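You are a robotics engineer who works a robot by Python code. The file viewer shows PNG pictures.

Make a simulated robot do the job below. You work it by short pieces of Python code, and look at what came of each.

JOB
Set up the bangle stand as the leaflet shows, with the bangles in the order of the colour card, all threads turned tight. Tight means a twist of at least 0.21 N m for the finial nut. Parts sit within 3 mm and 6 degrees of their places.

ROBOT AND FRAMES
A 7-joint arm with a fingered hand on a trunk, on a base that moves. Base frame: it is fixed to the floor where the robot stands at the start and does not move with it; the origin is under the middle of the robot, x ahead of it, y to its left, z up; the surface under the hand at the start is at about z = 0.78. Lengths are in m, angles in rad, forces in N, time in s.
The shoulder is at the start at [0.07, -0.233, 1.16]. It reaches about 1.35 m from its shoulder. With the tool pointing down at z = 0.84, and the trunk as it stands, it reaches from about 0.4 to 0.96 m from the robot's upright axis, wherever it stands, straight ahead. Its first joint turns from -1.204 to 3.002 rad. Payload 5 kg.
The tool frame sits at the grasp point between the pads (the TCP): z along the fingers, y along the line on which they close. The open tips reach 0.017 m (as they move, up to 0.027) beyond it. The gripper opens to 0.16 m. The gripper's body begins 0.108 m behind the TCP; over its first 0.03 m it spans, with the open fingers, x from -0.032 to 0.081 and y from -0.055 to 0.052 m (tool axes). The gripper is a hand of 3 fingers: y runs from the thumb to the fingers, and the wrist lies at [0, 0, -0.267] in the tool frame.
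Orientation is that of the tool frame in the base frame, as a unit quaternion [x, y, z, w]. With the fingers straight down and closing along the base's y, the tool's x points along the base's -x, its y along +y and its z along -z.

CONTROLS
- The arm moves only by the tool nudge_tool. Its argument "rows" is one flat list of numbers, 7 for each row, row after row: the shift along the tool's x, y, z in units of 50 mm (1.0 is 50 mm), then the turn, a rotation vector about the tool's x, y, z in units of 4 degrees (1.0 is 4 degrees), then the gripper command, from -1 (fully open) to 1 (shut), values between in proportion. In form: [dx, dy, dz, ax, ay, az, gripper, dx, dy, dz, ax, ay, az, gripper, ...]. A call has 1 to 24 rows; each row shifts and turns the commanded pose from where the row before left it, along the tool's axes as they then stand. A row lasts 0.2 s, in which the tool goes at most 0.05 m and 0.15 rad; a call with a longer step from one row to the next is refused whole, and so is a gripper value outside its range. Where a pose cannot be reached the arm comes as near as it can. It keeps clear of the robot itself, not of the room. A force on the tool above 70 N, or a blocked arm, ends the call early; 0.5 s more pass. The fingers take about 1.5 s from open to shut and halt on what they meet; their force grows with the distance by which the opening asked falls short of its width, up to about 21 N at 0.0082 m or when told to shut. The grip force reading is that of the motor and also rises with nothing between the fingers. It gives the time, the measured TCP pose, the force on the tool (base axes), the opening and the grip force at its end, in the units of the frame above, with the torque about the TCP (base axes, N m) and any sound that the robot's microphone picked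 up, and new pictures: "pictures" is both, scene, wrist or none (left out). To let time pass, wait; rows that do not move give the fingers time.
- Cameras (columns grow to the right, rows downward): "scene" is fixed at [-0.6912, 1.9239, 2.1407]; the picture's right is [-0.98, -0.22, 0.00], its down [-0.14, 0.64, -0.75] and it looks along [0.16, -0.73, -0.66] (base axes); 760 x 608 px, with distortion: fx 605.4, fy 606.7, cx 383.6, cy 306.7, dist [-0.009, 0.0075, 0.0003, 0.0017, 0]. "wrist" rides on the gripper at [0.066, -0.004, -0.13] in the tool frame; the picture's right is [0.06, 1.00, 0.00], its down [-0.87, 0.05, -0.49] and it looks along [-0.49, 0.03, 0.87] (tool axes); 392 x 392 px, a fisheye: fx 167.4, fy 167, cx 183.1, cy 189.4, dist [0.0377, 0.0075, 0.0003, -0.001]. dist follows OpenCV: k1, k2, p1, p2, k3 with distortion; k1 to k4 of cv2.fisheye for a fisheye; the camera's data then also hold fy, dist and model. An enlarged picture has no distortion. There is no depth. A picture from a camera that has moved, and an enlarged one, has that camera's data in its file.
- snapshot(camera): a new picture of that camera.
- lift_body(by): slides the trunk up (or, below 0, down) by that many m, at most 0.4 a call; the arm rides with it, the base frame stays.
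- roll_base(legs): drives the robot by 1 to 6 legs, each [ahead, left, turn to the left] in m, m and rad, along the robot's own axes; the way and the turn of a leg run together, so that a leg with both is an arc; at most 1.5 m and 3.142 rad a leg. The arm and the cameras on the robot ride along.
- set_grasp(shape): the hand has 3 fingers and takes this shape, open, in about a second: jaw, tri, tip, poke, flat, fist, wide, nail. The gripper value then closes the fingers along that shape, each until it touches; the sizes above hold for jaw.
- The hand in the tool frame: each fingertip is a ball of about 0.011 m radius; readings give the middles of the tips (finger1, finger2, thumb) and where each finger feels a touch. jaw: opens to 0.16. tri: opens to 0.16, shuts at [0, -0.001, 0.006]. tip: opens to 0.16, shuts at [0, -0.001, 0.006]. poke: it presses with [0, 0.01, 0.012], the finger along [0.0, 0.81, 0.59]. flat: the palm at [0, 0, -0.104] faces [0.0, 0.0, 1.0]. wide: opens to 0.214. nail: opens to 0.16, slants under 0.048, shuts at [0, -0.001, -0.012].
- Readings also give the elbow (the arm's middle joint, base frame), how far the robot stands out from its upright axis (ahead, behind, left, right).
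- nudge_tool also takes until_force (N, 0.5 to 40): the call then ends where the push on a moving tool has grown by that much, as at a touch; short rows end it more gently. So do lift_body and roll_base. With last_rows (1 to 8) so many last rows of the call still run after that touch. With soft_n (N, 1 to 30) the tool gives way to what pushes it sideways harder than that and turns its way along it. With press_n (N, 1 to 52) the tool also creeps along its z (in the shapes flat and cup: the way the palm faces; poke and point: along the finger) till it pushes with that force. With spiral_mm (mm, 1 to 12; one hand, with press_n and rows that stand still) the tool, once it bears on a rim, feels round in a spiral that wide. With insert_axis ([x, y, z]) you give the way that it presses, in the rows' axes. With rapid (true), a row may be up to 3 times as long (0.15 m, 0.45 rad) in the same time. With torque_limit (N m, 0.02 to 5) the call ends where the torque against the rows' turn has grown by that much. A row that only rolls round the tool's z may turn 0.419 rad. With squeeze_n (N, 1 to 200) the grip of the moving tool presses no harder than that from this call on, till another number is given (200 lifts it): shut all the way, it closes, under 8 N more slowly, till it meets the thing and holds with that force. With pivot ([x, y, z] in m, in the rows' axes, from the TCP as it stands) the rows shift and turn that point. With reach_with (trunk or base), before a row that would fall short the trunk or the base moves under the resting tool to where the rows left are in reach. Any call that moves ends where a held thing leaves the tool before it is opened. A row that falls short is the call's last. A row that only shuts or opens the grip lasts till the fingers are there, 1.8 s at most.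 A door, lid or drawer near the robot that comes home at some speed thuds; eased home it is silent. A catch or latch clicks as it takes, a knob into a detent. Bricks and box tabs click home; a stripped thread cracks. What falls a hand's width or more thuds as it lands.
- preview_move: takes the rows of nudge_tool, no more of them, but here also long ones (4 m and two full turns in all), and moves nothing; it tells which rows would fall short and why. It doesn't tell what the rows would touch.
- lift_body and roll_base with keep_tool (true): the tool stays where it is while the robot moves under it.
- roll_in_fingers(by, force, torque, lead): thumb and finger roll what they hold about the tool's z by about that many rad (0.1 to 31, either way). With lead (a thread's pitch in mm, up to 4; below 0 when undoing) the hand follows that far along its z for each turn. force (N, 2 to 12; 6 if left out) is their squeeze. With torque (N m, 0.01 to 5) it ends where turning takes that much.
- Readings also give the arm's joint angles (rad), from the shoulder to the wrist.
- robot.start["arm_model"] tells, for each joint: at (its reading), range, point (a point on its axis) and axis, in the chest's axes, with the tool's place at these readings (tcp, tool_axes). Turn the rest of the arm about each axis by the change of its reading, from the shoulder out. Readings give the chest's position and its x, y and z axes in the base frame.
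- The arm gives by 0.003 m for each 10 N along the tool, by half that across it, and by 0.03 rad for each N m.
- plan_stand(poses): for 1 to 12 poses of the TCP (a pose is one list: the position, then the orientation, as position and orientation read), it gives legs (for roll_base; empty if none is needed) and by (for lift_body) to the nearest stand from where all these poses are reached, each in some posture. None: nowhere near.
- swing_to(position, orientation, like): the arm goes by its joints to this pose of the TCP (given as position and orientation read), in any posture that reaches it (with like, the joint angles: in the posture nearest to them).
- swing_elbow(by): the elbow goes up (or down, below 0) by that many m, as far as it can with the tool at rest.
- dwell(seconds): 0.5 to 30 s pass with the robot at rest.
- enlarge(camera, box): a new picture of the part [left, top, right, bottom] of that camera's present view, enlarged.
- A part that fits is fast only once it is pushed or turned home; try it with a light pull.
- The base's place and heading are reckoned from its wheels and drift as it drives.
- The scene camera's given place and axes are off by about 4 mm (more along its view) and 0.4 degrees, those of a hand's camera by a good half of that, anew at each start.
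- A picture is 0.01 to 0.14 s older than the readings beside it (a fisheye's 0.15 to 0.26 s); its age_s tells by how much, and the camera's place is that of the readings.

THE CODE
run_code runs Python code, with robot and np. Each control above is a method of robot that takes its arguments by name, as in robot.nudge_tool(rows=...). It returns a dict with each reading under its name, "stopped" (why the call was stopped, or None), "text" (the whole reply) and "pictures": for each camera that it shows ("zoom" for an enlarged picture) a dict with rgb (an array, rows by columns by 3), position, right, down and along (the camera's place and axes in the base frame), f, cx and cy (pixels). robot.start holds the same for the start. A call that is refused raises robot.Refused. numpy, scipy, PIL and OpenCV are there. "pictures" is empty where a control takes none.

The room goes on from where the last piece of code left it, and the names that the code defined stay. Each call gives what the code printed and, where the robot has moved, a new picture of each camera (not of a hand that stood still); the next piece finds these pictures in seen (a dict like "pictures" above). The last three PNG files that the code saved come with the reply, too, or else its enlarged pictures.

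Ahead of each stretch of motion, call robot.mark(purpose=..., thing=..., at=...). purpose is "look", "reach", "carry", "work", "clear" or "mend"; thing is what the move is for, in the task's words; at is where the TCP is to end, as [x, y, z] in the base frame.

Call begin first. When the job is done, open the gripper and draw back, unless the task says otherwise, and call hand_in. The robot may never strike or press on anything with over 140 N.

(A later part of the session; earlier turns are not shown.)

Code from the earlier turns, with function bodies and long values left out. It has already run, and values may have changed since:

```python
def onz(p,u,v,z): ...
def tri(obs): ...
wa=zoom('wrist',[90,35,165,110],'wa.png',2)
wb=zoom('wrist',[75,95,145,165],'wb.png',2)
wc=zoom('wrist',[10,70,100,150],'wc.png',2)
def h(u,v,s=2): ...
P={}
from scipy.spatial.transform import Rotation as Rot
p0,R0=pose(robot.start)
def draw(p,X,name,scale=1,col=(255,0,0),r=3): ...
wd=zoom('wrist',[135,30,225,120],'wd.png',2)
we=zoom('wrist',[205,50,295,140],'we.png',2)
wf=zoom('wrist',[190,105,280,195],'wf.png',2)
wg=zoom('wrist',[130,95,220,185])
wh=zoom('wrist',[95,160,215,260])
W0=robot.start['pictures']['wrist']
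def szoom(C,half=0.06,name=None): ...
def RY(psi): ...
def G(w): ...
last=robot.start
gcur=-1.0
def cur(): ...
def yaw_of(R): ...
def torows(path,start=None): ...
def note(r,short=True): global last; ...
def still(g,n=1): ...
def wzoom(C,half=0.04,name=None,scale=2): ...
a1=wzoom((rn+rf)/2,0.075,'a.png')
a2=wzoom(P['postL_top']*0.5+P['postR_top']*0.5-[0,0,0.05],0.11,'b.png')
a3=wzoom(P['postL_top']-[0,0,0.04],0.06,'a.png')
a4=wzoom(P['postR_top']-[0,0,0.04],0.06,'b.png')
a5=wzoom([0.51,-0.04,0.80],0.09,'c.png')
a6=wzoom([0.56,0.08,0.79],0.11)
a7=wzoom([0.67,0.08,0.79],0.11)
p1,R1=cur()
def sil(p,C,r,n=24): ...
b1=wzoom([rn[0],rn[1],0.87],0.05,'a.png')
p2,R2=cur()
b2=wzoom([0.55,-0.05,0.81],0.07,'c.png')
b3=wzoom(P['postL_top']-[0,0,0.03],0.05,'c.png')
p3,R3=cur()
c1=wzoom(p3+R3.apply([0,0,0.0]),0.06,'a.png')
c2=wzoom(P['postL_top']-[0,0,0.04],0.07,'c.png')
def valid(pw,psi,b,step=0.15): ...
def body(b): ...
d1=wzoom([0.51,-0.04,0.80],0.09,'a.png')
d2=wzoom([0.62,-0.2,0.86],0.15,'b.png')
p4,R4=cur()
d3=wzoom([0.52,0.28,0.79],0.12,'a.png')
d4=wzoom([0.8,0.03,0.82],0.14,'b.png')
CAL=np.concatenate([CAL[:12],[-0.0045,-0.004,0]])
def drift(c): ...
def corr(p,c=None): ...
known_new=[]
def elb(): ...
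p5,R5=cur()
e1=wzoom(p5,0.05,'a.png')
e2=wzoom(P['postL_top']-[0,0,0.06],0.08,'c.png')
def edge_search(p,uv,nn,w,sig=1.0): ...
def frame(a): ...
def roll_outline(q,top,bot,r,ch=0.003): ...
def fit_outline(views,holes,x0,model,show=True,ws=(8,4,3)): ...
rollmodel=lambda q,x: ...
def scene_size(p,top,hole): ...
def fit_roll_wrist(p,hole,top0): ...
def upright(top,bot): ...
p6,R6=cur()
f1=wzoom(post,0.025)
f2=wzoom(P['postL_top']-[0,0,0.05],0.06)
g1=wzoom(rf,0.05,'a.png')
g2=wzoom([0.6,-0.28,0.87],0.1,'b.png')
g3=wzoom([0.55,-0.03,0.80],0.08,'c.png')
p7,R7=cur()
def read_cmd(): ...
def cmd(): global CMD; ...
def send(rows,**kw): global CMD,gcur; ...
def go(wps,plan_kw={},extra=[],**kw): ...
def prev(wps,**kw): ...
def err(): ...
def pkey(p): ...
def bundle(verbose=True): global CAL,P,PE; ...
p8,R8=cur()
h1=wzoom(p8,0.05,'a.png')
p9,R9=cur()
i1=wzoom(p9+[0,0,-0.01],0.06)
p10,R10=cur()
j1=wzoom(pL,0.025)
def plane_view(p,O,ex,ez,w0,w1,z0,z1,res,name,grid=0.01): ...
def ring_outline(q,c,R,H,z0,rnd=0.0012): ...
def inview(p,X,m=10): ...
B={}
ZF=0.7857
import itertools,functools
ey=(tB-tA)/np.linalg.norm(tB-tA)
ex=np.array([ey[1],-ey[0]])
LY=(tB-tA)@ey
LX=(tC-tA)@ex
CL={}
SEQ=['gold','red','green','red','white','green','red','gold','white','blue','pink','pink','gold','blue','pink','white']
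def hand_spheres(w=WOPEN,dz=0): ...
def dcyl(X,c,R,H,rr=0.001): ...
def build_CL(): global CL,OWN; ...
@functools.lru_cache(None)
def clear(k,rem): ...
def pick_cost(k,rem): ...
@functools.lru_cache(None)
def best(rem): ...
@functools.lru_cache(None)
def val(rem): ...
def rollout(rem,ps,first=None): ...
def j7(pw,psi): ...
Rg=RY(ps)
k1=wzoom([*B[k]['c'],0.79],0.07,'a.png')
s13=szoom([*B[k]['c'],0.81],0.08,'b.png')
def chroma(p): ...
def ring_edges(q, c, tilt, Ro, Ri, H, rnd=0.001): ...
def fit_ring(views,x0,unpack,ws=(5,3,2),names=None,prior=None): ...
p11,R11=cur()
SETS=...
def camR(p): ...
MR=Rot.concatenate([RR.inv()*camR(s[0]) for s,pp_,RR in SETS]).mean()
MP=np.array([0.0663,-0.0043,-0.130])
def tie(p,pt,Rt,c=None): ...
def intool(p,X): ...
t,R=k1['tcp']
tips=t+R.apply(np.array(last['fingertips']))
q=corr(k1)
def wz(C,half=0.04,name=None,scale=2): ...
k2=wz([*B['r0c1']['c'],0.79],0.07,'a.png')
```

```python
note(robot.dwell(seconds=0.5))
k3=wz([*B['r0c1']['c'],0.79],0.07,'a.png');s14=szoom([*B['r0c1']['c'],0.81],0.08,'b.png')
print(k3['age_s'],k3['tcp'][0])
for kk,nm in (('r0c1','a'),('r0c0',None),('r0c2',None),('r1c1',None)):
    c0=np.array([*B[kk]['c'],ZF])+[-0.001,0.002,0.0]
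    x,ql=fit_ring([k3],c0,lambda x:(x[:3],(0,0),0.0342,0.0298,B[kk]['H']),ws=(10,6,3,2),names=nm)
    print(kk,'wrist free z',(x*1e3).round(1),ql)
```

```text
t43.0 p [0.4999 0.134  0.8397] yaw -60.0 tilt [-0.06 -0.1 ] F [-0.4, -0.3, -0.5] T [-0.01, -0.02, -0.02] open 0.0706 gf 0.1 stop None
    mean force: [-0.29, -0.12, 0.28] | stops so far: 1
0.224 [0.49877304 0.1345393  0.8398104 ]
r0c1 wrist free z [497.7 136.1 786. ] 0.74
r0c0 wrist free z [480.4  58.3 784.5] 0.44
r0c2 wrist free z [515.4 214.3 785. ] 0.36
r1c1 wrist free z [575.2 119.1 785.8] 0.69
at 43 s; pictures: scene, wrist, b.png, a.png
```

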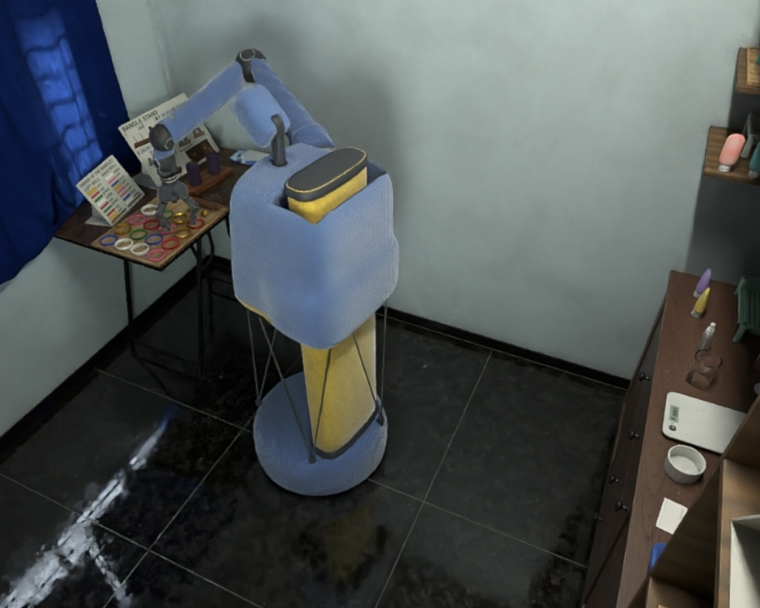

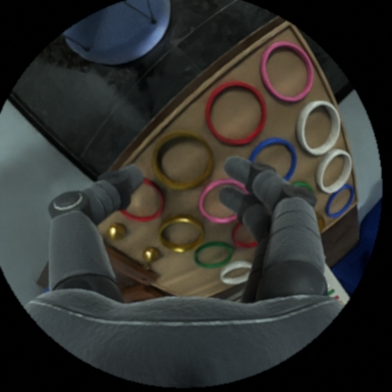

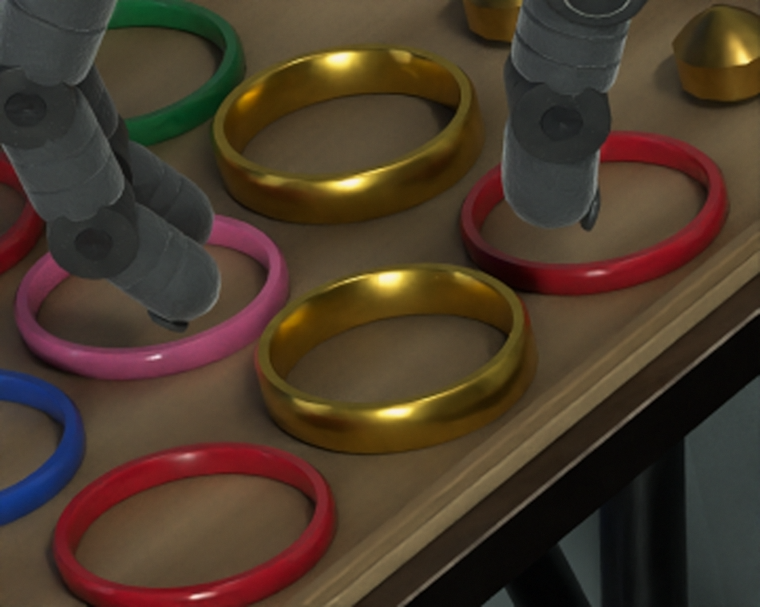

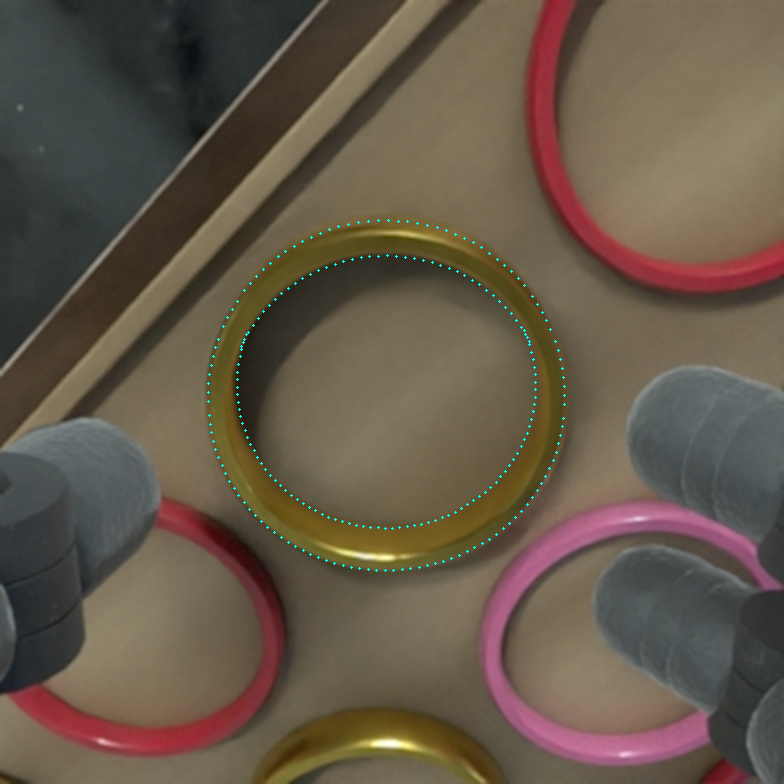

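```python
for kk in B: B[kk]['c']=B[kk]['c']+[-0.0007,0.0012]
B['r0c1']['c']=np.array([0.498,0.1356]);B['r0c0']['c']=np.array([0.4805,0.0588]);B['r0c2']['c']=np.array([0.5155,0.2133]);B['r1c1']['c']=np.array([0.5752,0.1184])
ZF=0.7865
def line(tg,R,g,step=0.0048,first=None):
    c,C=cmd();path=[];tg=np.array(tg)
    if first is not None:
        n=max(int(np.ceil(np.linalg.norm(first-c)/step)),1);path+=[(c+(first-c)*i/n,R,g) for i in range(1,n+1)];c=np.array(first)
    n=max(int(np.ceil(np.linalg.norm(tg-c)/step)),1)
    return torows(path+[(c+(tg-c)*i/n,R,g) for i in range(1,n+1)],cmd())
tg=np.array([*B['r0c1']['c'],0.8055])+Rg.apply([0,0.0003,0])
r=send(line(tg,Rg,gcur,first=tg+[0,0,0.02]),until_force=2)
if not r['stopped']:
    r=send(still(1.0),squeeze_n=8)
l1=wz([*B['r0c1']['c'],0.79],0.06,'a.png');s15=szoom([*B['r0c1']['c'],0.80],0.07,'b.png');print(r['fingertips'])
```

```text
t45.4 p [0.4987 0.1357 0.8132] yaw -60.0 tilt [0. 0.] F [-0.5, 0.1, 0.9] T [-0.03, -0.05, -0.01] open 0.0704 gf 0.0 stop stopped in row 9: the force on the tool changed by as much as was asked; the commanded pose now lies on the row's line, as far along as the tool got
    touch: [-, [-0.0212, 0.0458, 0.0177], -] | joints allow a turn about the tool's z of: [0.873, -5.236] | stops so far: 1 | stopped in row 9: the force on the tool changed by as much as was asked; the commanded pose now lies on the row's line, as far along as the tool got
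[[0.015, 0.0446, 0.0062], [-0.0143, 0.0459, 0.0061], [-0.0001, -0.0476, 0.0049]]
at 45 s; pictures: scene, wrist, a.png, b.png
```

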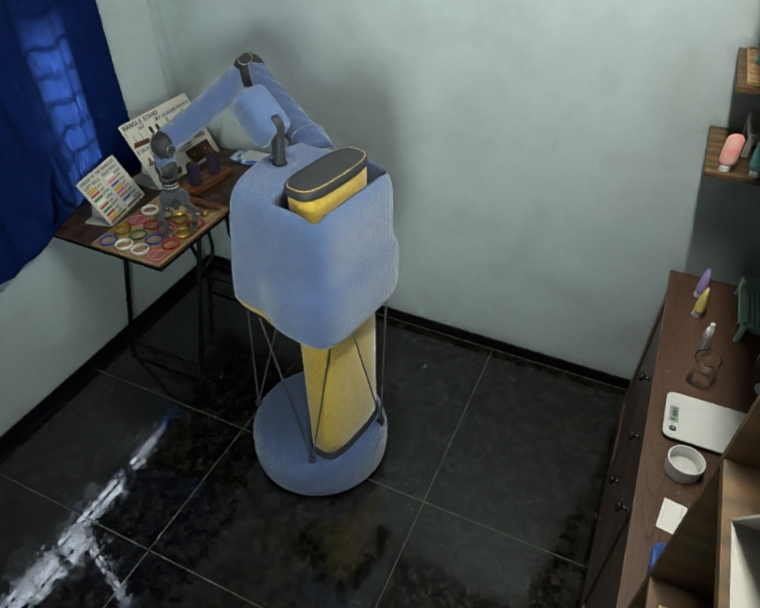

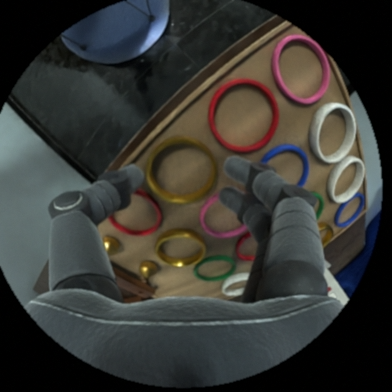

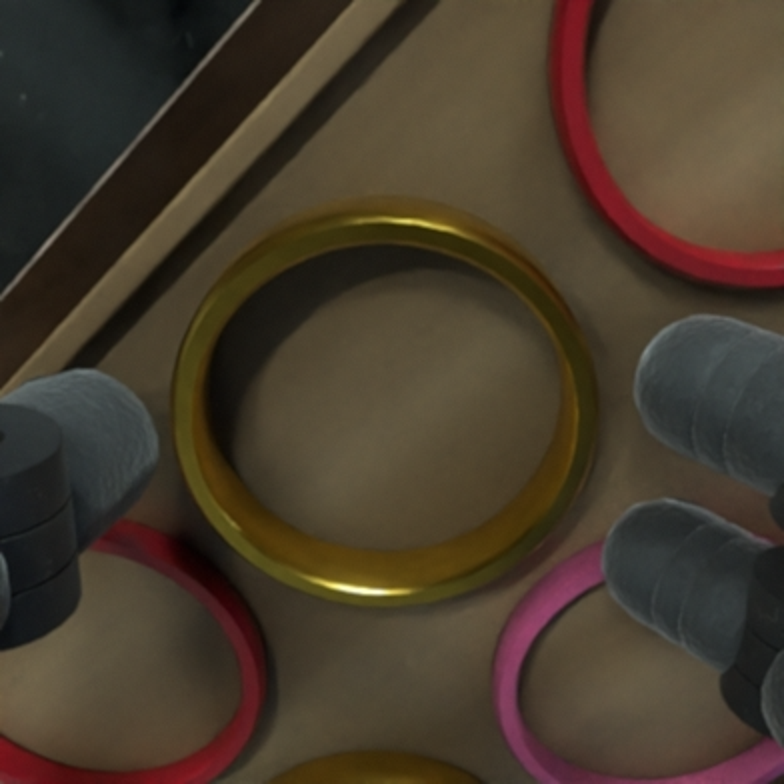

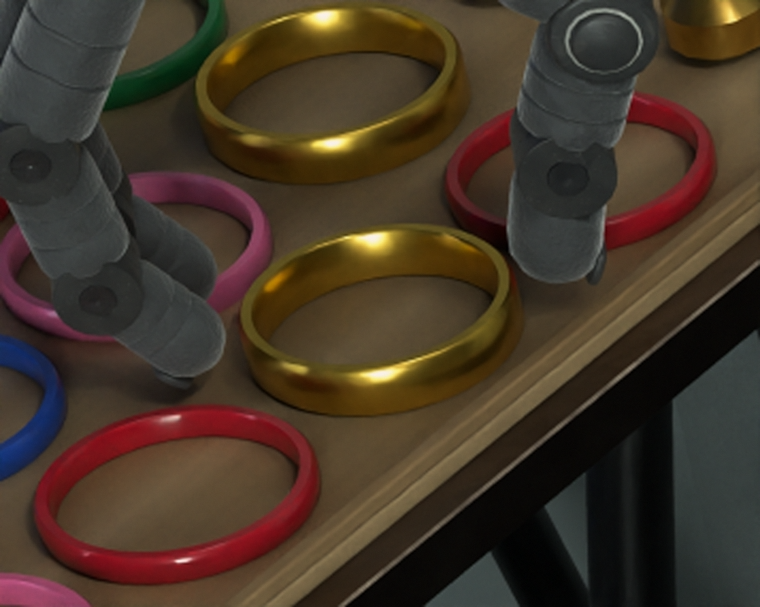

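```python
Rg=RY(-57);c,C=cmd();print(c)
tg=np.array([*B['r0c1']['c'],0.8062])+Rg.apply([0.0005,0.0003,0])
rows=torows([(np.array([tg[0],tg[1],0.8145]),Rg,gcur),(tg+[0,0,0.004],Rg,gcur),(tg,Rg,gcur)],cmd())
r=send(rows,until_force=3)
if r['position'][2]<0.808:
    r=send(still(1.0),squeeze_n=8)
l1=wz([*B['r0c1']['c'],0.79],0.06,'a.png');s15=szoom([*B['r0c1']['c'],0.80],0.07,'b.png');print(r['fingertips'])
```

```text
[0.49905431 0.13566691 0.81206504]
t46.8 p [0.4984 0.1356 0.8095] yaw -57.0 tilt [0. 0.] F [-0.3, -0.4, 1.4] T [-0.02, 0.06, -0.02] open 0.0703 gf 0.0 stop stopped in row 3: the force on the tool changed by as much as was asked; the commanded pose now lies on the row's line, as far along as the tool got
    touch: [-, -, [0.0067, -0.0533, 0.0182]] | joints allow a turn about the tool's z of: [0.873, -5.236] | stops so far: 1 | stopped in row 3: the force on the tool changed by as much as was asked; the commanded pose now lies on the row's line, as far along as the tool got
[[0.015, 0.0446, 0.0062], [-0.0147, 0.046, 0.0067], [-0.0001, -0.0476, 0.0049]]
at 47 s; pictures: scene, wrist, a.png, b.png
```

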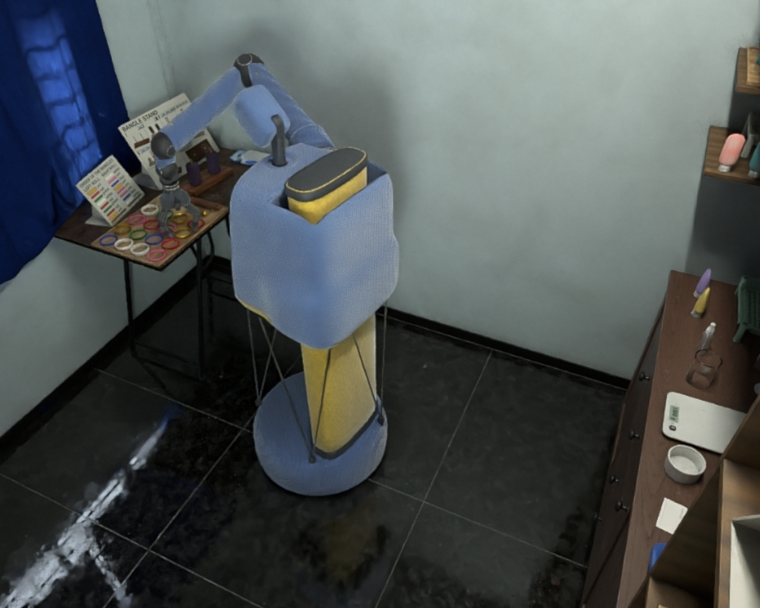

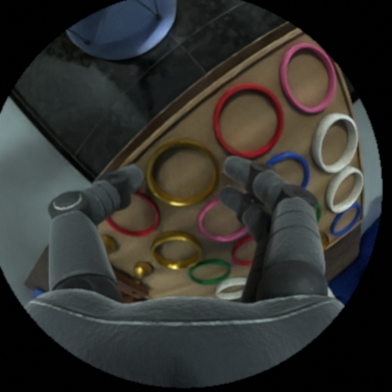

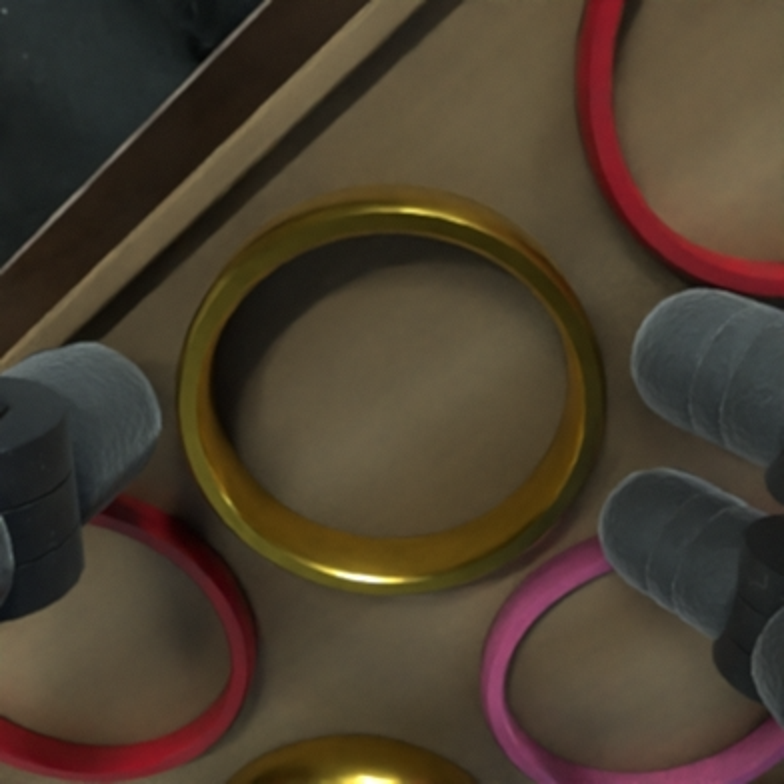

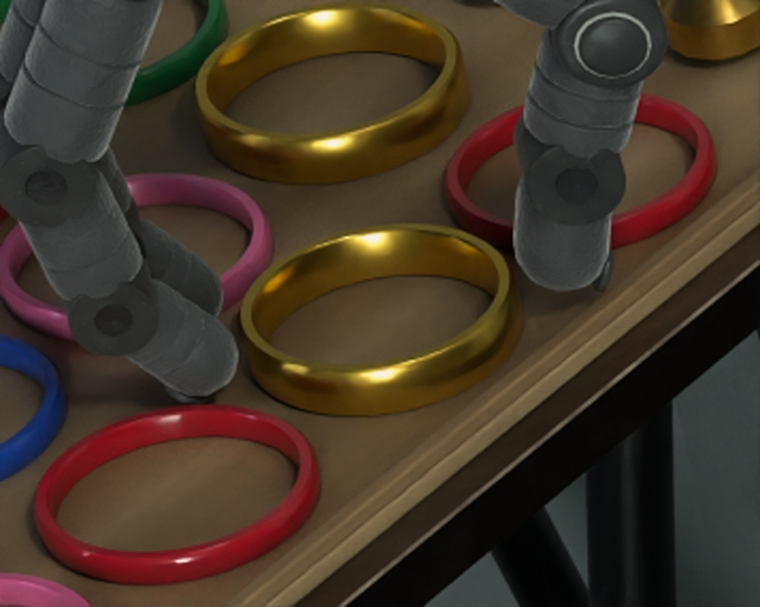

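```python
c,C=cmd();print(c)
tg=np.array([c[0],c[1],0.8062])+Rg.apply([-0.0003,0.0008,0])
rows=torows([(np.array([tg[0],tg[1],0.8105]),Rg,G(0.0665)),(np.array([tg[0],tg[1],0.809]),Rg,G(0.0665)),(tg,Rg,G(0.0665))],cmd())
r=send(rows,until_force=3)
if r['position'][2]<0.8082:
    r=send(still(1.0),squeeze_n=8)
l1=wz([*B['r0c1']['c'],0.79],0.06,'a.png');s15=szoom([*B['r0c1']['c'],0.80],0.07,'b.png');print(r['fingertips'])
```

```text
[0.49768128 0.13647208 0.80793333]
t47.7 p [0.4991 0.1365 0.8072] yaw -57.0 tilt [0.16 0.05] F [-0.8, -0.1, 0.0] T [0.03, -0.01, -0.01] open 0.0665 gf 0.0 stop None
    joints allow a turn about the tool's z of: [0.873, -5.236] | stops so far: 1
t48.8 p [0.499  0.1365 0.8073] yaw -57.0 tilt [ 0.1  -0.05] F [0.5, -0.1, -0.5] T [0.02, 0.02, -0.01] open 0.0599 gf 7.7 stop None
    mean force: [-0.12, -0.18, -0.08] | touch: [[0.0113, 0.0317, 0.0076], [-0.0114, 0.0334, 0.0067], [-0.0001, -0.0318, 0.0074]] | joints allow a turn about the tool's z of: [0.873, -5.236] | stops so far: 1
[[0.0154, 0.0398, 0.006], [-0.0149, 0.0414, 0.0057], [-0.0003, -0.0408, 0.0052]]
at 49 s; pictures: scene, wrist, a.png, b.png
```

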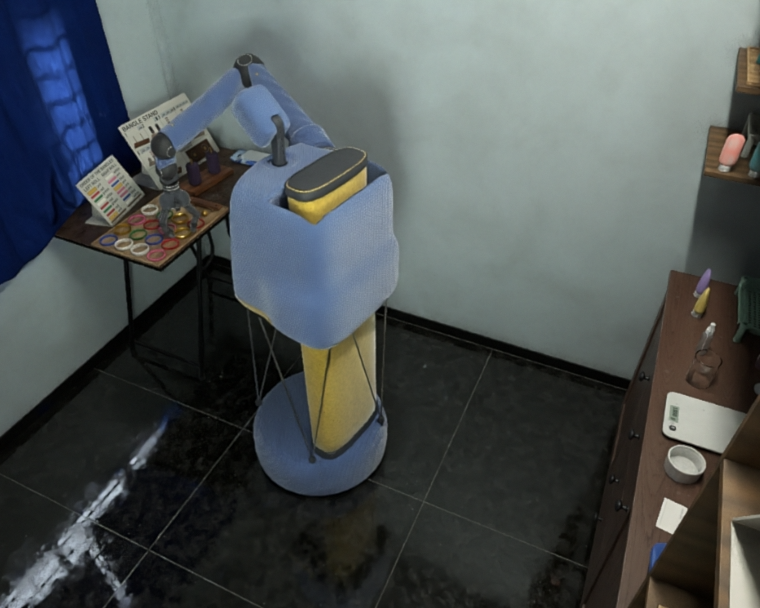

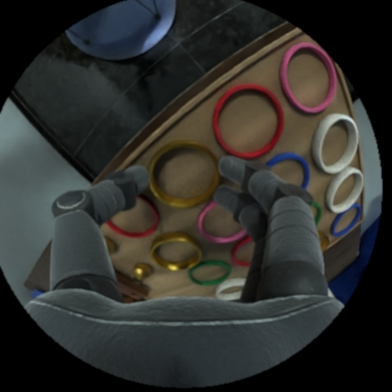

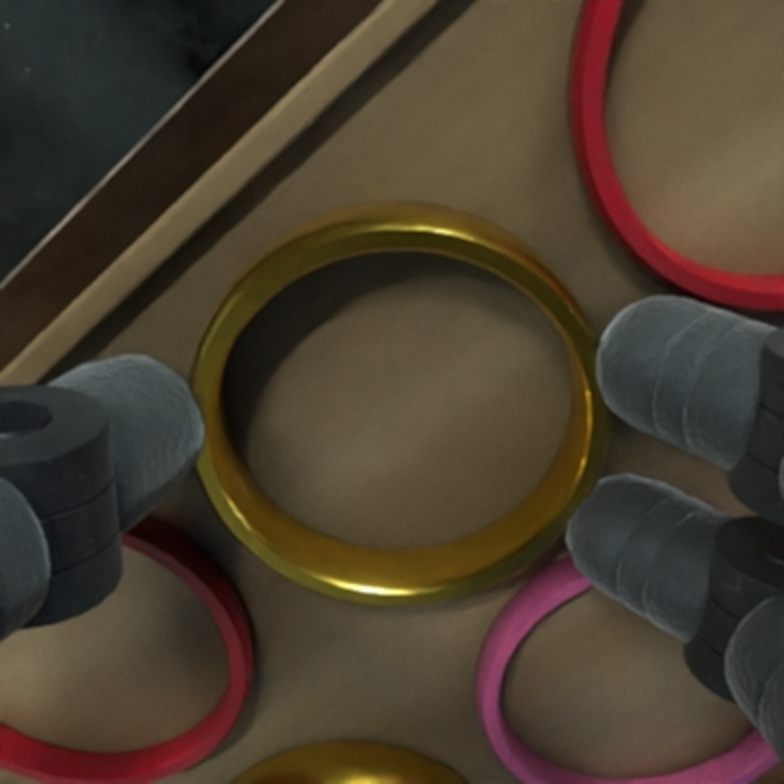

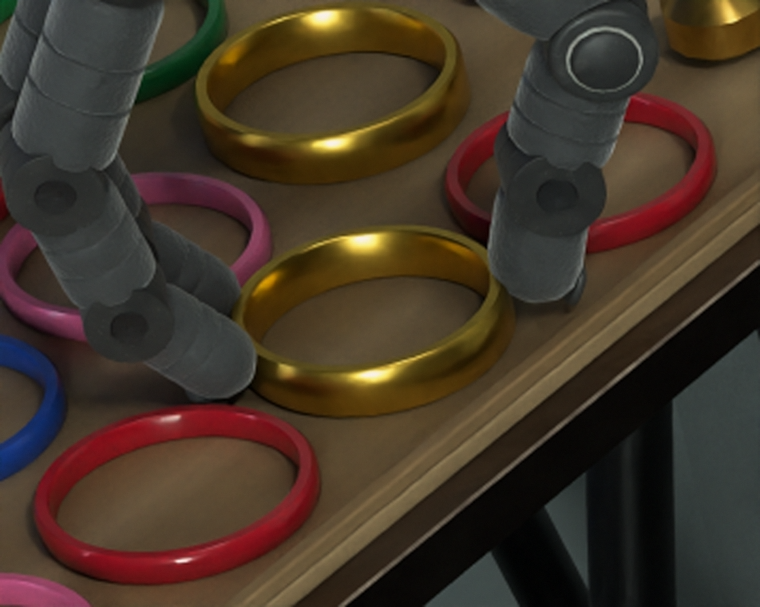

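```python
POST={'L':np.array([0.6100,-0.2260]),'R':np.array([0.5708,-0.3394])};ZB=0.8033;ZROLL=ZB+0.092
def held(p,H,names=None,guess=None):
    t,R=p['tcp'];c0=t+R.apply(guess if guess is not None else [0,0.002,0.0205 if H>0.01 else 0.018])
    x,ql=fit_ring([p],[*c0,0,0],lambda x:(x[:3],x[3:]*20,0.0342,0.0298,H),ws=(8,5,3,2),names=names)
    print('   held: in tool',(intool(p,x[:3])*1e3).round(1),'world',x[:3].round(4),'tilt deg',np.degrees(x[3:]*20).round(1),'q',ql)
    return x[:3],x[3:]*20,ql
ctr,tl,ql=held(l1,0.014)
off=intool(l1,ctr)
tg=np.array([*POST['L'],ZROLL+0.010])-Rg.apply(off)
robot.mark(purpose='carry',thing='gold bangle onto the left roll',at=[float(tg[0]),float(tg[1]),0.824])
c,C=cmd()
r=go([dict(p=[c[0],c[1],0.87],R=Rg,r=0.04,v=0.035),dict(p=[tg[0]-0.025,tg[1]+0.085,0.975],r=0.06),dict(p=[tg[0],tg[1],0.975],r=0.025),dict(p=tg)],extra=still(1.0,2));elb()
m1=wz([*POST['L'],ZROLL+0.01],0.055);s16=szoom([*POST['L'],ZROLL],0.08,'b.png')
ctr,tl,ql=held(m1,0.014,'a')
```

```text
held: in tool [ 0.5  1.6 20.1] world [0.4996 0.1374 0.787 ] tilt deg [1.  2.1] q 0.66
t52.1 p [ 0.6077 -0.2275  0.9265] yaw -57.0 tilt [ 0.1  -0.05] F [-0.2, 0.1, -0.5] T [0.03, 0.03, 0.01] open 0.0595 gf 8.2 stop None
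    mean force: [0.57, 0.01, -0.76] | touch: [[0.0109, 0.0326, 0.0073], [-0.0107, 0.033, 0.0073], [0.0003, -0.0318, 0.0068]] | joints allow a turn about the tool's z of: [1.745, -4.363] | stops so far: 1
   elbow [0.1786, -0.2314, 1.3786] wall 0.265 j [2.073, 0.541, -2.251, 1.363, -1.262, 0.494, 1.347] trunk [-0.548, 0.392]
   held: in tool [ 0.7  1.3 19.3] world [ 0.6087 -0.2261  0.9067] tilt deg [-0.3  0.9] q 0.63
at 52 s; pictures: scene, wrist, b.png, a.png
```

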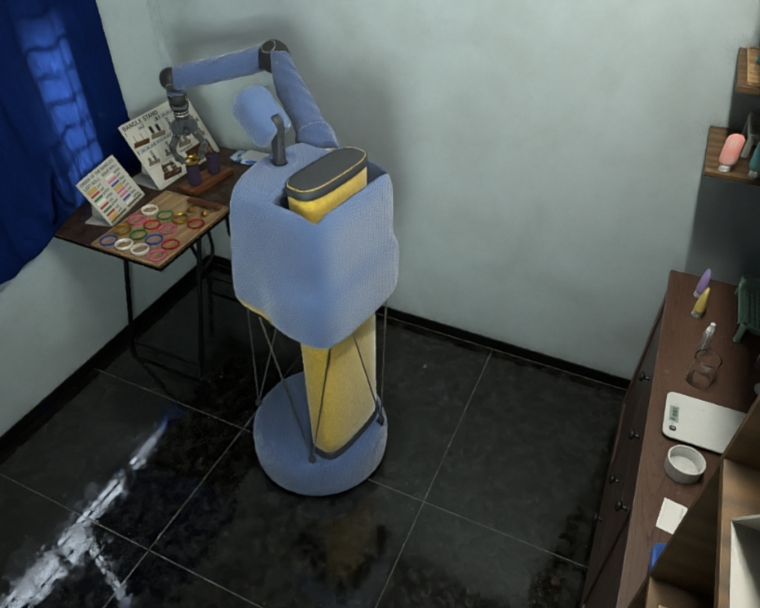

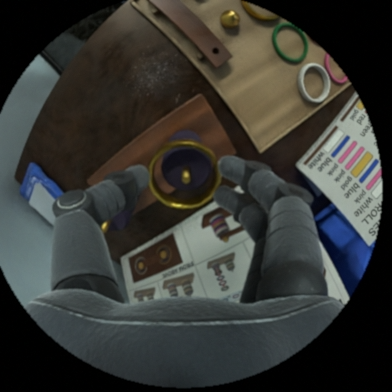

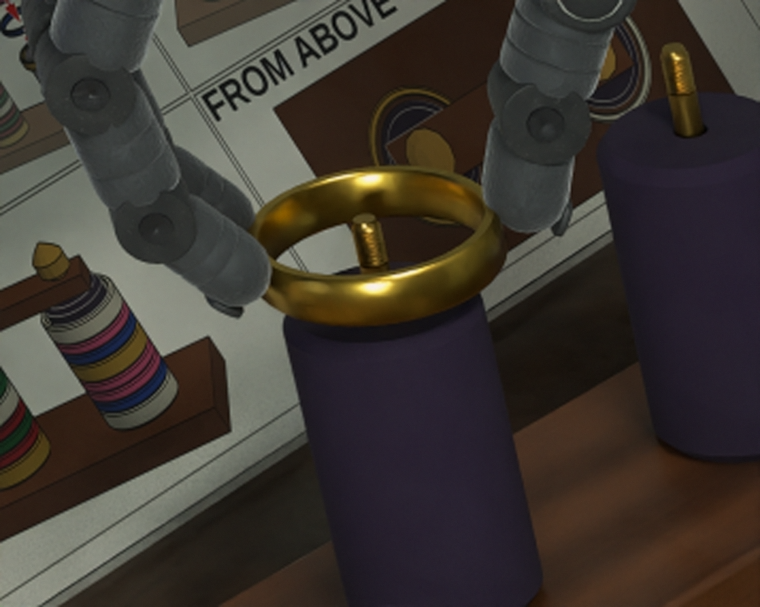

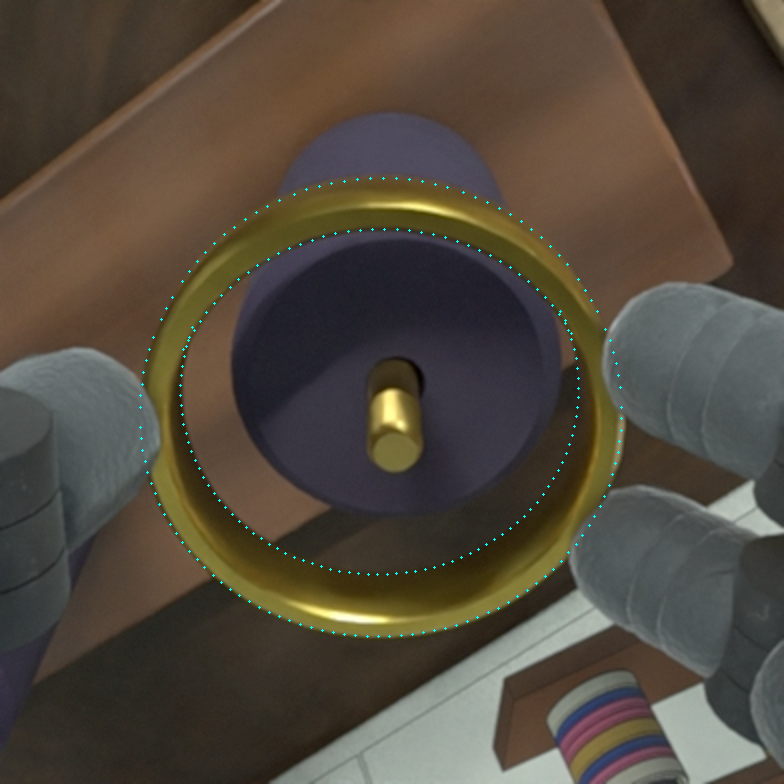

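```python
print(tri([(corr(m1),*h(396,453)),(corr(s16),363,218)]),onz(corr(m1),*h(396,453),0.9203),onz(corr(m1),*h(397,381),ZROLL))
def roll_centre(p,c0):
    y=fit_outline([p],[],c0,lambda q,y: roll_outline(q,np.array([y[0],y[1],ZROLL]),np.array([y[0],y[1],ZB]),0.0269,0.004),show=False,ws=(8,4,2))
    return y
print(roll_centre(m1,POST['L']),m1['tcp'][0],cmd()[0])
```

```text
(array([ 0.61052287, -0.22591975,  0.92082734]), [0.0005, 0.0005]) [ 0.61113706 -0.22590928  0.9203    ] [ 0.61146555 -0.22513916  0.8953    ]
[ 0.61166478 -0.2255371 ] [ 0.60792881 -0.22734976  0.9260348 ] [ 0.60894482 -0.22730405  0.92536648]
at 52 s; pictures: none, as the robot has not moved
```

```python
tg=np.array([0.6113,-0.2267,0.820])
c,C=cmd()
rows=torows([(np.array([tg[0],tg[1],0.9215]),Rg,1.0)]+[(np.array([tg[0],tg[1],z]),Rg,1.0) for z in np.linspace(0.9215,0.820,22)[1:]],cmd())
r=send(rows,until_force=2)
s17=szoom([*POST['L'],0.86],0.09,'b.png');m2=wz([*POST['L'],0.85],0.06,'a.png')
```

```text
t57.4 p [ 0.6108 -0.2265  0.8229] yaw -57.0 tilt [ 0.1  -0.05] F [-1.0, -0.4, 2.3] T [0.02, -0.01, -0.02] open 0.0595 gf 7.9 stop stopped in row 22: the force on the tool changed by as much as was asked; the commanded pose now lies on the row's line, as far along as the tool got
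    touch: [[0.0116, 0.0328, 0.0072], [-0.0107, 0.0328, 0.0066], [-0.0005, -0.0324, 0.007]] | joints allow a turn about the tool's z of: [1.745, -4.538] | stops so far: 1 | stopped in row 22: the force on the tool changed by as much as was asked; the commanded pose now lies on the row's line, as far along as the tool got
at 57 s; pictures: scene, wrist, b.png, a.png
```

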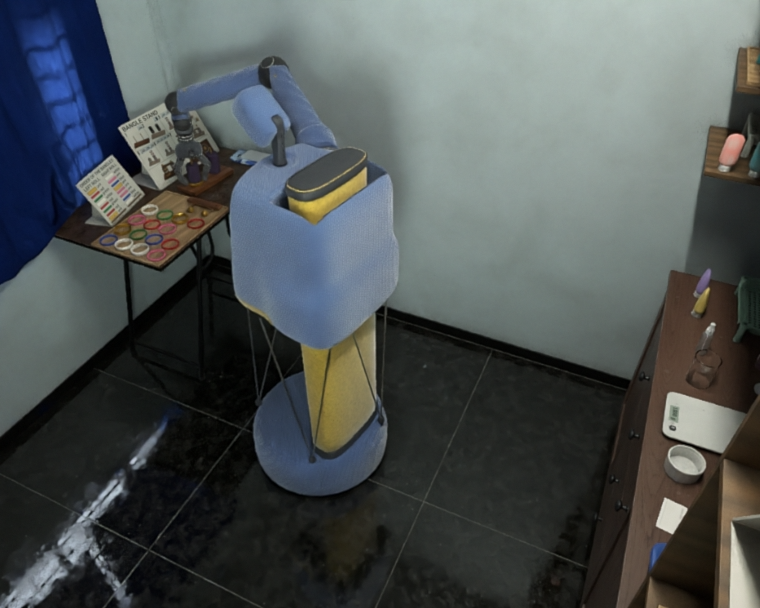

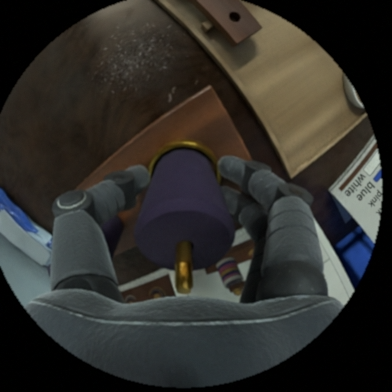

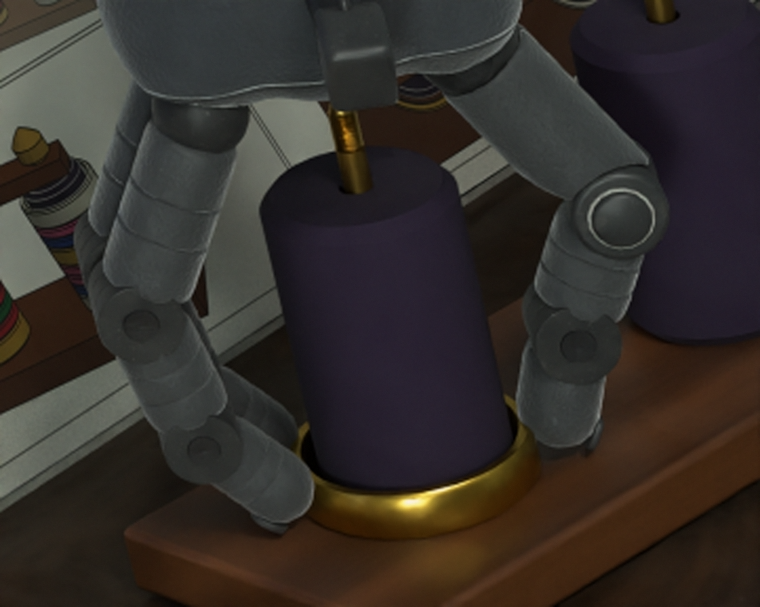

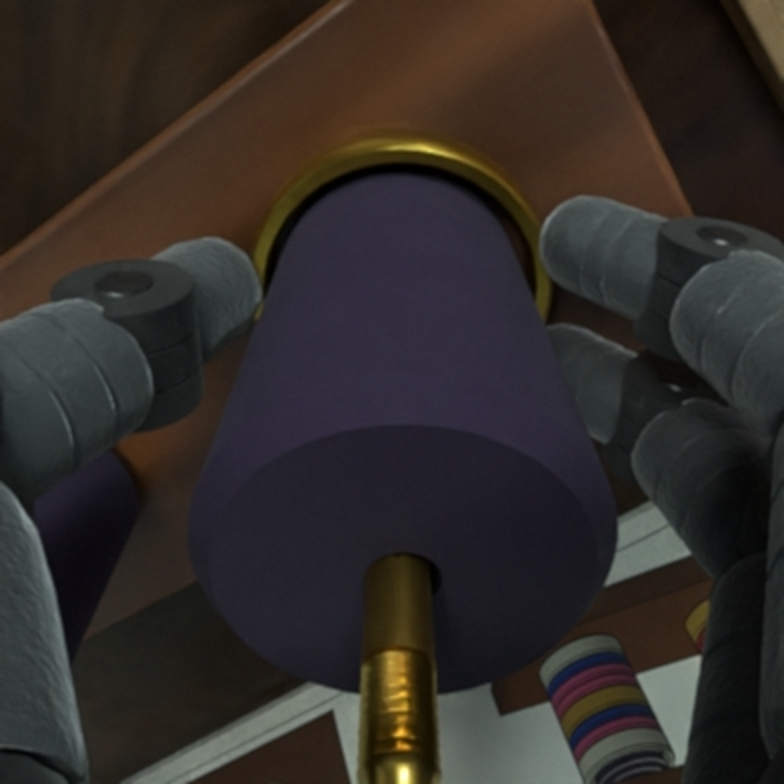

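```python
ZF=0.7862
for kk in B: B[kk]['H']=0.014 if B[kk]['col'] in('gold','white') else 0.0088
tA=P['tray_corner'][:2]
def hand_spheres(w,dz=0):
    yf=w/2+0.0097;yt=-(w/2+0.0125);S=[]
    for sx in(-.015,.015):
        S+=[(sx,yf+s*.6,0.012+s*.8,0.0096) for s in (0,.005,.01,.015)]+[(sx,yf+0.016,0.03,0.014)]
        S+=[(sx+nx,yf+s*.75,0.001+s*.66,0.001) for nx in(-.0058,0,.0058) for s in(0,.004,.008,.012)]
    S+=[(0,yt-s*.4,0.0131+s*.91,0.0098) for s in (0,.005,.01,.015)]
    S+=[(nx,yt-.0057-s*.4,0.001+s*.91,0.001) for nx in(-.006,0,.006) for s in(0,.004,.008,.012)]
    S=np.array(S);S[:,2]+=dz;return S
PSI=np.arange(-70,216,2.5)
OFF=[(ox,oy,w) for w in(0.068,0.072) for ox in(0,-0.0015,0.0015) for oy in(0,-0.0015,0.0015,0.003,-0.003)]
OFFPEN=np.array([abs(o[0])*100+abs(o[1])*50 for o in OFF])
def build_CL(keys):
    global CL
    CL={};cs,sn=np.cos(np.radians(PSI)),np.sin(np.radians(PSI))
    for k in keys:
        HS=np.stack([hand_spheres(o[2],0.002 if B[k]['H']>0.01 else 0)+[o[0],o[1],0,0] for o in OFF])
        X=B[k]['c'][0]-cs[:,None,None]*HS[...,0]-sn[:,None,None]*HS[...,1];Y=B[k]['c'][1]-sn[:,None,None]*HS[...,0]+cs[:,None,None]*HS[...,1]
        Z=HS[...,2];r=HS[...,3]
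        dc=lambda c,R,H:(np.hypot(np.maximum(np.hypot(X-c[0],Y-c[1])-R,0),np.maximum(Z-H,0))-r).min(2)
        d={j:dc(B[j]['c'],0.0343,B[j]['H']) for j in keys}
        a=(X-tA[0])*ex[0]+(Y-tA[1])*ex[1];b=(X-tA[0])*ey[0]+(Y-tA[1])*ey[1]
        m=np.minimum(np.minimum(a,LX-a),np.minimum(b,LY-b))
        dr=np.where((m<0.006)&(Z<0.0055),m-0.006,np.hypot(np.maximum(m-0.006,0),np.maximum(Z-0.0055,0)))-r
        d['fix']=np.min([dr.min(2)]+[dc(P[n][:2],0.014,0.022) for n in('nut_near','nut_far')],0)
        CL[k]=d
def replan(rem,ps):
    global clear,val
    build_CL(list(rem));DPS=np.abs(PSI[:,None]-PSI[None,:]);TR=np.maximum(DPS-60,0)*0.06+DPS*0.008
    @functools.lru_cache(None)
    def clear(k,rem): return np.min([CL[k]['fix']]+[CL[k][j] for j in rem],0)
    @functools.lru_cache(None)
    def val(rem):
        if not rem: return np.zeros(len(PSI)),None
        i=16-len(rem);bst=np.full(len(PSI),1e9);arg=[None]*len(PSI)
        for k in rem:
            if B[k]['col']!=SEQ[i]: continue
            c=clear(k,rem);cc=np.maximum(0.004-c,0)**2*1e6+OFFPEN;j=cc.argmin(1);cc=cc.min(1)+np.maximum(np.abs(PSI-60)-130,0)*0.1+val(rem-{k})[0]
            T=TR+cc[None,:];m=T.argmin(1)
            for a in range(len(PSI)):
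                if T[a,m[a]]<bst[a]: bst[a]=T[a,m[a]];arg[a]=(k,m[a],OFF[j[m[a]]],c[m[a],j[m[a]]])
        return bst,arg
    a=int(np.abs(PSI-ps).argmin());out=[];print('cost',val(rem)[0][a])
    while rem:
        k,a,o,cl=val(rem)[1][a];out.append((k,float(PSI[a]),o));print('  ',B[k]['col'],k,PSI[a],o,round(cl*1e3,1));rem=rem-{k}
    return out
REM=frozenset(B)-{'r0c1'}
PLAN=replan(REM,-57)
```

```text
cost 85.00909956578005
   red r0c0 -30.0 (0, 0, 0.072) 4.2
   green r2c0 130.0 (0, 0, 0.072) 4.5
   red r2c1 130.0 (0, 0, 0.072) 4.6
   white r3c0 137.5 (0, 0, 0.068) 2.0
   green r2c2 132.5 (0.0015, 0, 0.072) 4.1
   red r0c2 200.0 (-0.0015, 0.0015, 0.072) 3.6
   gold r1c0 125.0 (0, 0, 0.072) 4.2
   white r2c3 122.5 (0.0015, 0.0015, 0.068) 1.0
   blue r1c2 112.5 (0, 0, 0.072) 4.6
   pink r3c1 137.5 (0.0015, 0.003, 0.072) 2.2
   pink r0c3 210.0 (-0.0015, 0.003, 0.068) 0.4
   gold r3c2 135.0 (0, 0, 0.068) 2.1
   blue r3c3 130.0 (0.0015, 0.003, 0.068) -1.8
   pink r1c1 110.0 (0, 0, 0.072) 4.6
   white r1c3 110.0 (0, 0, 0.072) 4.2
at 57 s; pictures: none, as the robot has not moved
```

```python
def fl(v): return [round(float(a),4) for a in v]
def leave_and_hover(k,ps,o,prevname,zh=0.828):
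    c,C=cmd();Rg=RY(ps);y0=yaw_of(C)
    robot.mark(purpose='clear',thing=prevname,at=fl([c[0],c[1],0.95]))
    send(still(G(o[2])))
    tg=np.array([*B[k]['c'],0.8045])+Rg.apply([o[0],o[1],0])
    robot.mark(purpose='reach',thing=B[k]['col']+' bangle',at=fl(tg))
    d=tg[:2]-c[:2];L=np.linalg.norm(d);d/=L
    y0=y0+360*np.round((YAWCUR-y0)/360);dy=ps-y0
    a=c[:2]+d*min(0.4*L,0.12+0.0);a2=tg[:2]-d*0.02
    wps=[dict(p=[c[0],c[1],0.975],R=C,r=0.035),dict(p=[*a,0.965],R=RY(y0+dy*0.4),r=0.05),dict(p=[*a2,0.885],R=Rg,r=0.05),dict(p=[tg[0],tg[1],zh],r=0)]
    return wps,tg
YAWCUR=-57
def locate(k,name='a',half=0.06):
    p=wz([*B[k]['c'],0.79],half)
    x,ql=fit_ring([p],[*B[k]['c'],ZF],lambda x:(x[:3],(0,0),0.0342,0.0298,B[k]['H']-0.0003),ws=(8,5,3,2),names=name)
    x2,ql2=fit_ring([p],x[:2],lambda x:(np.array([*x,ZF]),(0,0),0.0342,0.0298,B[k]['H']-0.0003),ws=(3,2))
    print('   found',k,(x*1e3).round(1),ql,'at floor',(x2*1e3).round(1),ql2,'shift',((x2-B[k]['c'])*1e3).round(1),'tcp-cmd',((p['tcp'][0]-cmd()[0])*1e3).round(1))
    return x2,ql2,p
k,ps,o=PLAN[0]
wps,tg=leave_and_hover(k,ps,o,'gold bangle')
r=go(wps,extra=still(gcur,2));YAWCUR=ps;elb()
c2_,ql,pic=locate(k)
s18=szoom([*POST['L'],0.85],0.08,'b.png')
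```

```text
t58.4 p [ 0.6114 -0.2266  0.8223] yaw -57.0 tilt [0.16 0.05] F [0.4, -0.2, 0.5] T [-0.01, 0.0, 0.01] open 0.0711 gf 0.0 stop None
    mean force: [-0.18, -0.32, 1.21] | joints allow a turn about the tool's z of: [1.745, -4.538] | stops so far: 1
t61.8 p [0.4797 0.0588 0.8286] yaw -30.1 tilt [-0.05  0.25] F [0.4, -0.2, -0.5] T [-0.02, -0.02, -0.01] open 0.0714 gf 0.1 stop None
    mean force: [0.31, -0.08, -0.13] | joints allow a turn about the tool's z of: [1.396, -4.538] | stops so far: 1
   elbow [0.2, -0.2258, 1.3466] wall 0.275 j [1.99, 0.522, -2.073, 2.005, -1.164, 0.208, 1.562] trunk [-0.547, 0.393]
   found r0c0 [479.6  60.5 787.2] 0.86 at floor [479.8  60.4] 0.8 shift [-0.7  1.6] tcp-cmd [-0.5 -0.2  0.7]
at 62 s; pictures: scene, wrist, a.png, b.png
```

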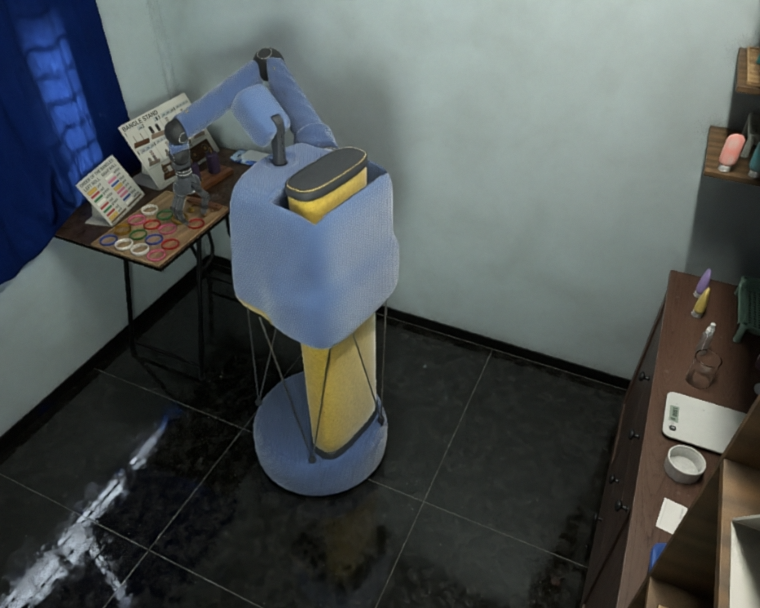

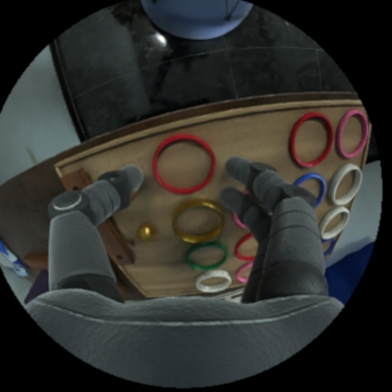

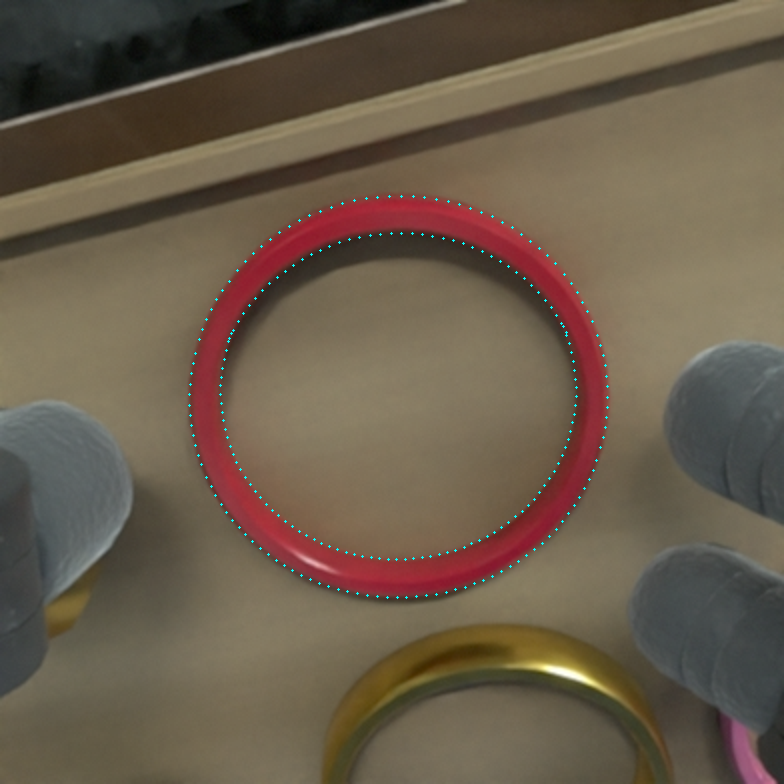

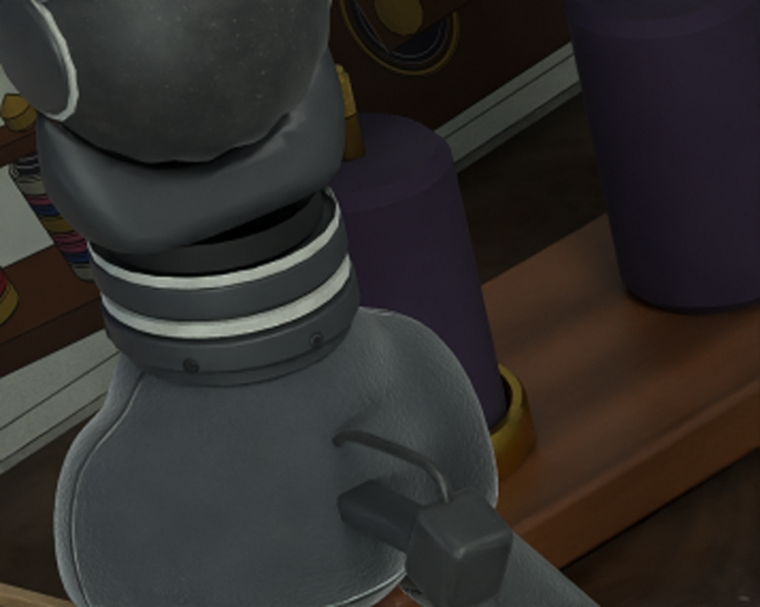

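```python
def descend_and_grip(k,ps,o,c2_,zt,sq=8,uf=1.8):
    B[k]['c']=np.array(c2_);Rg=RY(ps)
    tg=np.array([*c2_,zt])+Rg.apply([o[0],o[1],0]);c,C=cmd()
    zs=[c[2]-0.004];
    while zs[-1]-0.0048>0.8085: zs.append(zs[-1]-0.0048)
    n=int(np.ceil((zs[-1]-zt)/0.003));zs+=list(np.linspace(zs[-1],zt,n+1)[1:])
    r=send(torows([(np.array([tg[0],tg[1],z]),Rg,gcur) for z in zs],cmd()),until_force=uf)
    if r['position'][2]>(0.8085 if B[k]['H']>0.01 else 0.8068): print('STOPPED HIGH');return None
    return send(still(1.0),squeeze_n=sq)
r=descend_and_grip(k,ps,o,c2_,0.803)
n1=wz([*B[k]['c'],0.79],0.06);s19=szoom([*B[k]['c'],0.80],0.07,'b.png');print(last['fingertips'])
ctr,tl,ql=held(n1,0.0085,'a')
```

```text
t64.0 p [0.4803 0.06   0.8042] yaw -30.1 tilt [-0.13  0.39] F [-0.6, 0.4, 1.6] T [0.01, -0.05, 0.0] open 0.0714 gf 0.0 stop stopped in row 7: the force on the tool changed by as much as was asked; the commanded pose now lies on the row's line, as far along as the tool got
    touch: [[0.0133, 0.0468, 0.0199], -, -] | joints allow a turn about the tool's z of: [1.396, -4.712] | stops so far: 1 | stopped in row 7: the force on the tool changed by as much as was asked; the commanded pose now lies on the row's line, as far along as the tool got
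t64.9 p [0.4803 0.06   0.8046] yaw -30.1 tilt [-0.02  0.36] F [-0.1, -0.6, 2.5] T [0.06, -0.05, 0.01] open 0.0584 gf 5.2 stop None
    mean force: [0.32, 0.34, 1.19] | touch: [[0.0106, 0.0331, 0.011], [-0.0146, 0.0374, 0.0168], [-0.0002, -0.0326, 0.0098]] | joints allow a turn about the tool's z of: [1.396, -4.712] | stops so far: 1
[[0.0152, 0.0401, 0.0059], [-0.0153, 0.04, 0.0066], [0.0001, -0.0411, 0.0052]]
   held: in tool [-0.6  1.5 18.5] world [0.4816 0.0618 0.7861] tilt deg [-0.6  0.9] q 0.78
at 65 s; pictures: scene, wrist, b.png, a.png
```

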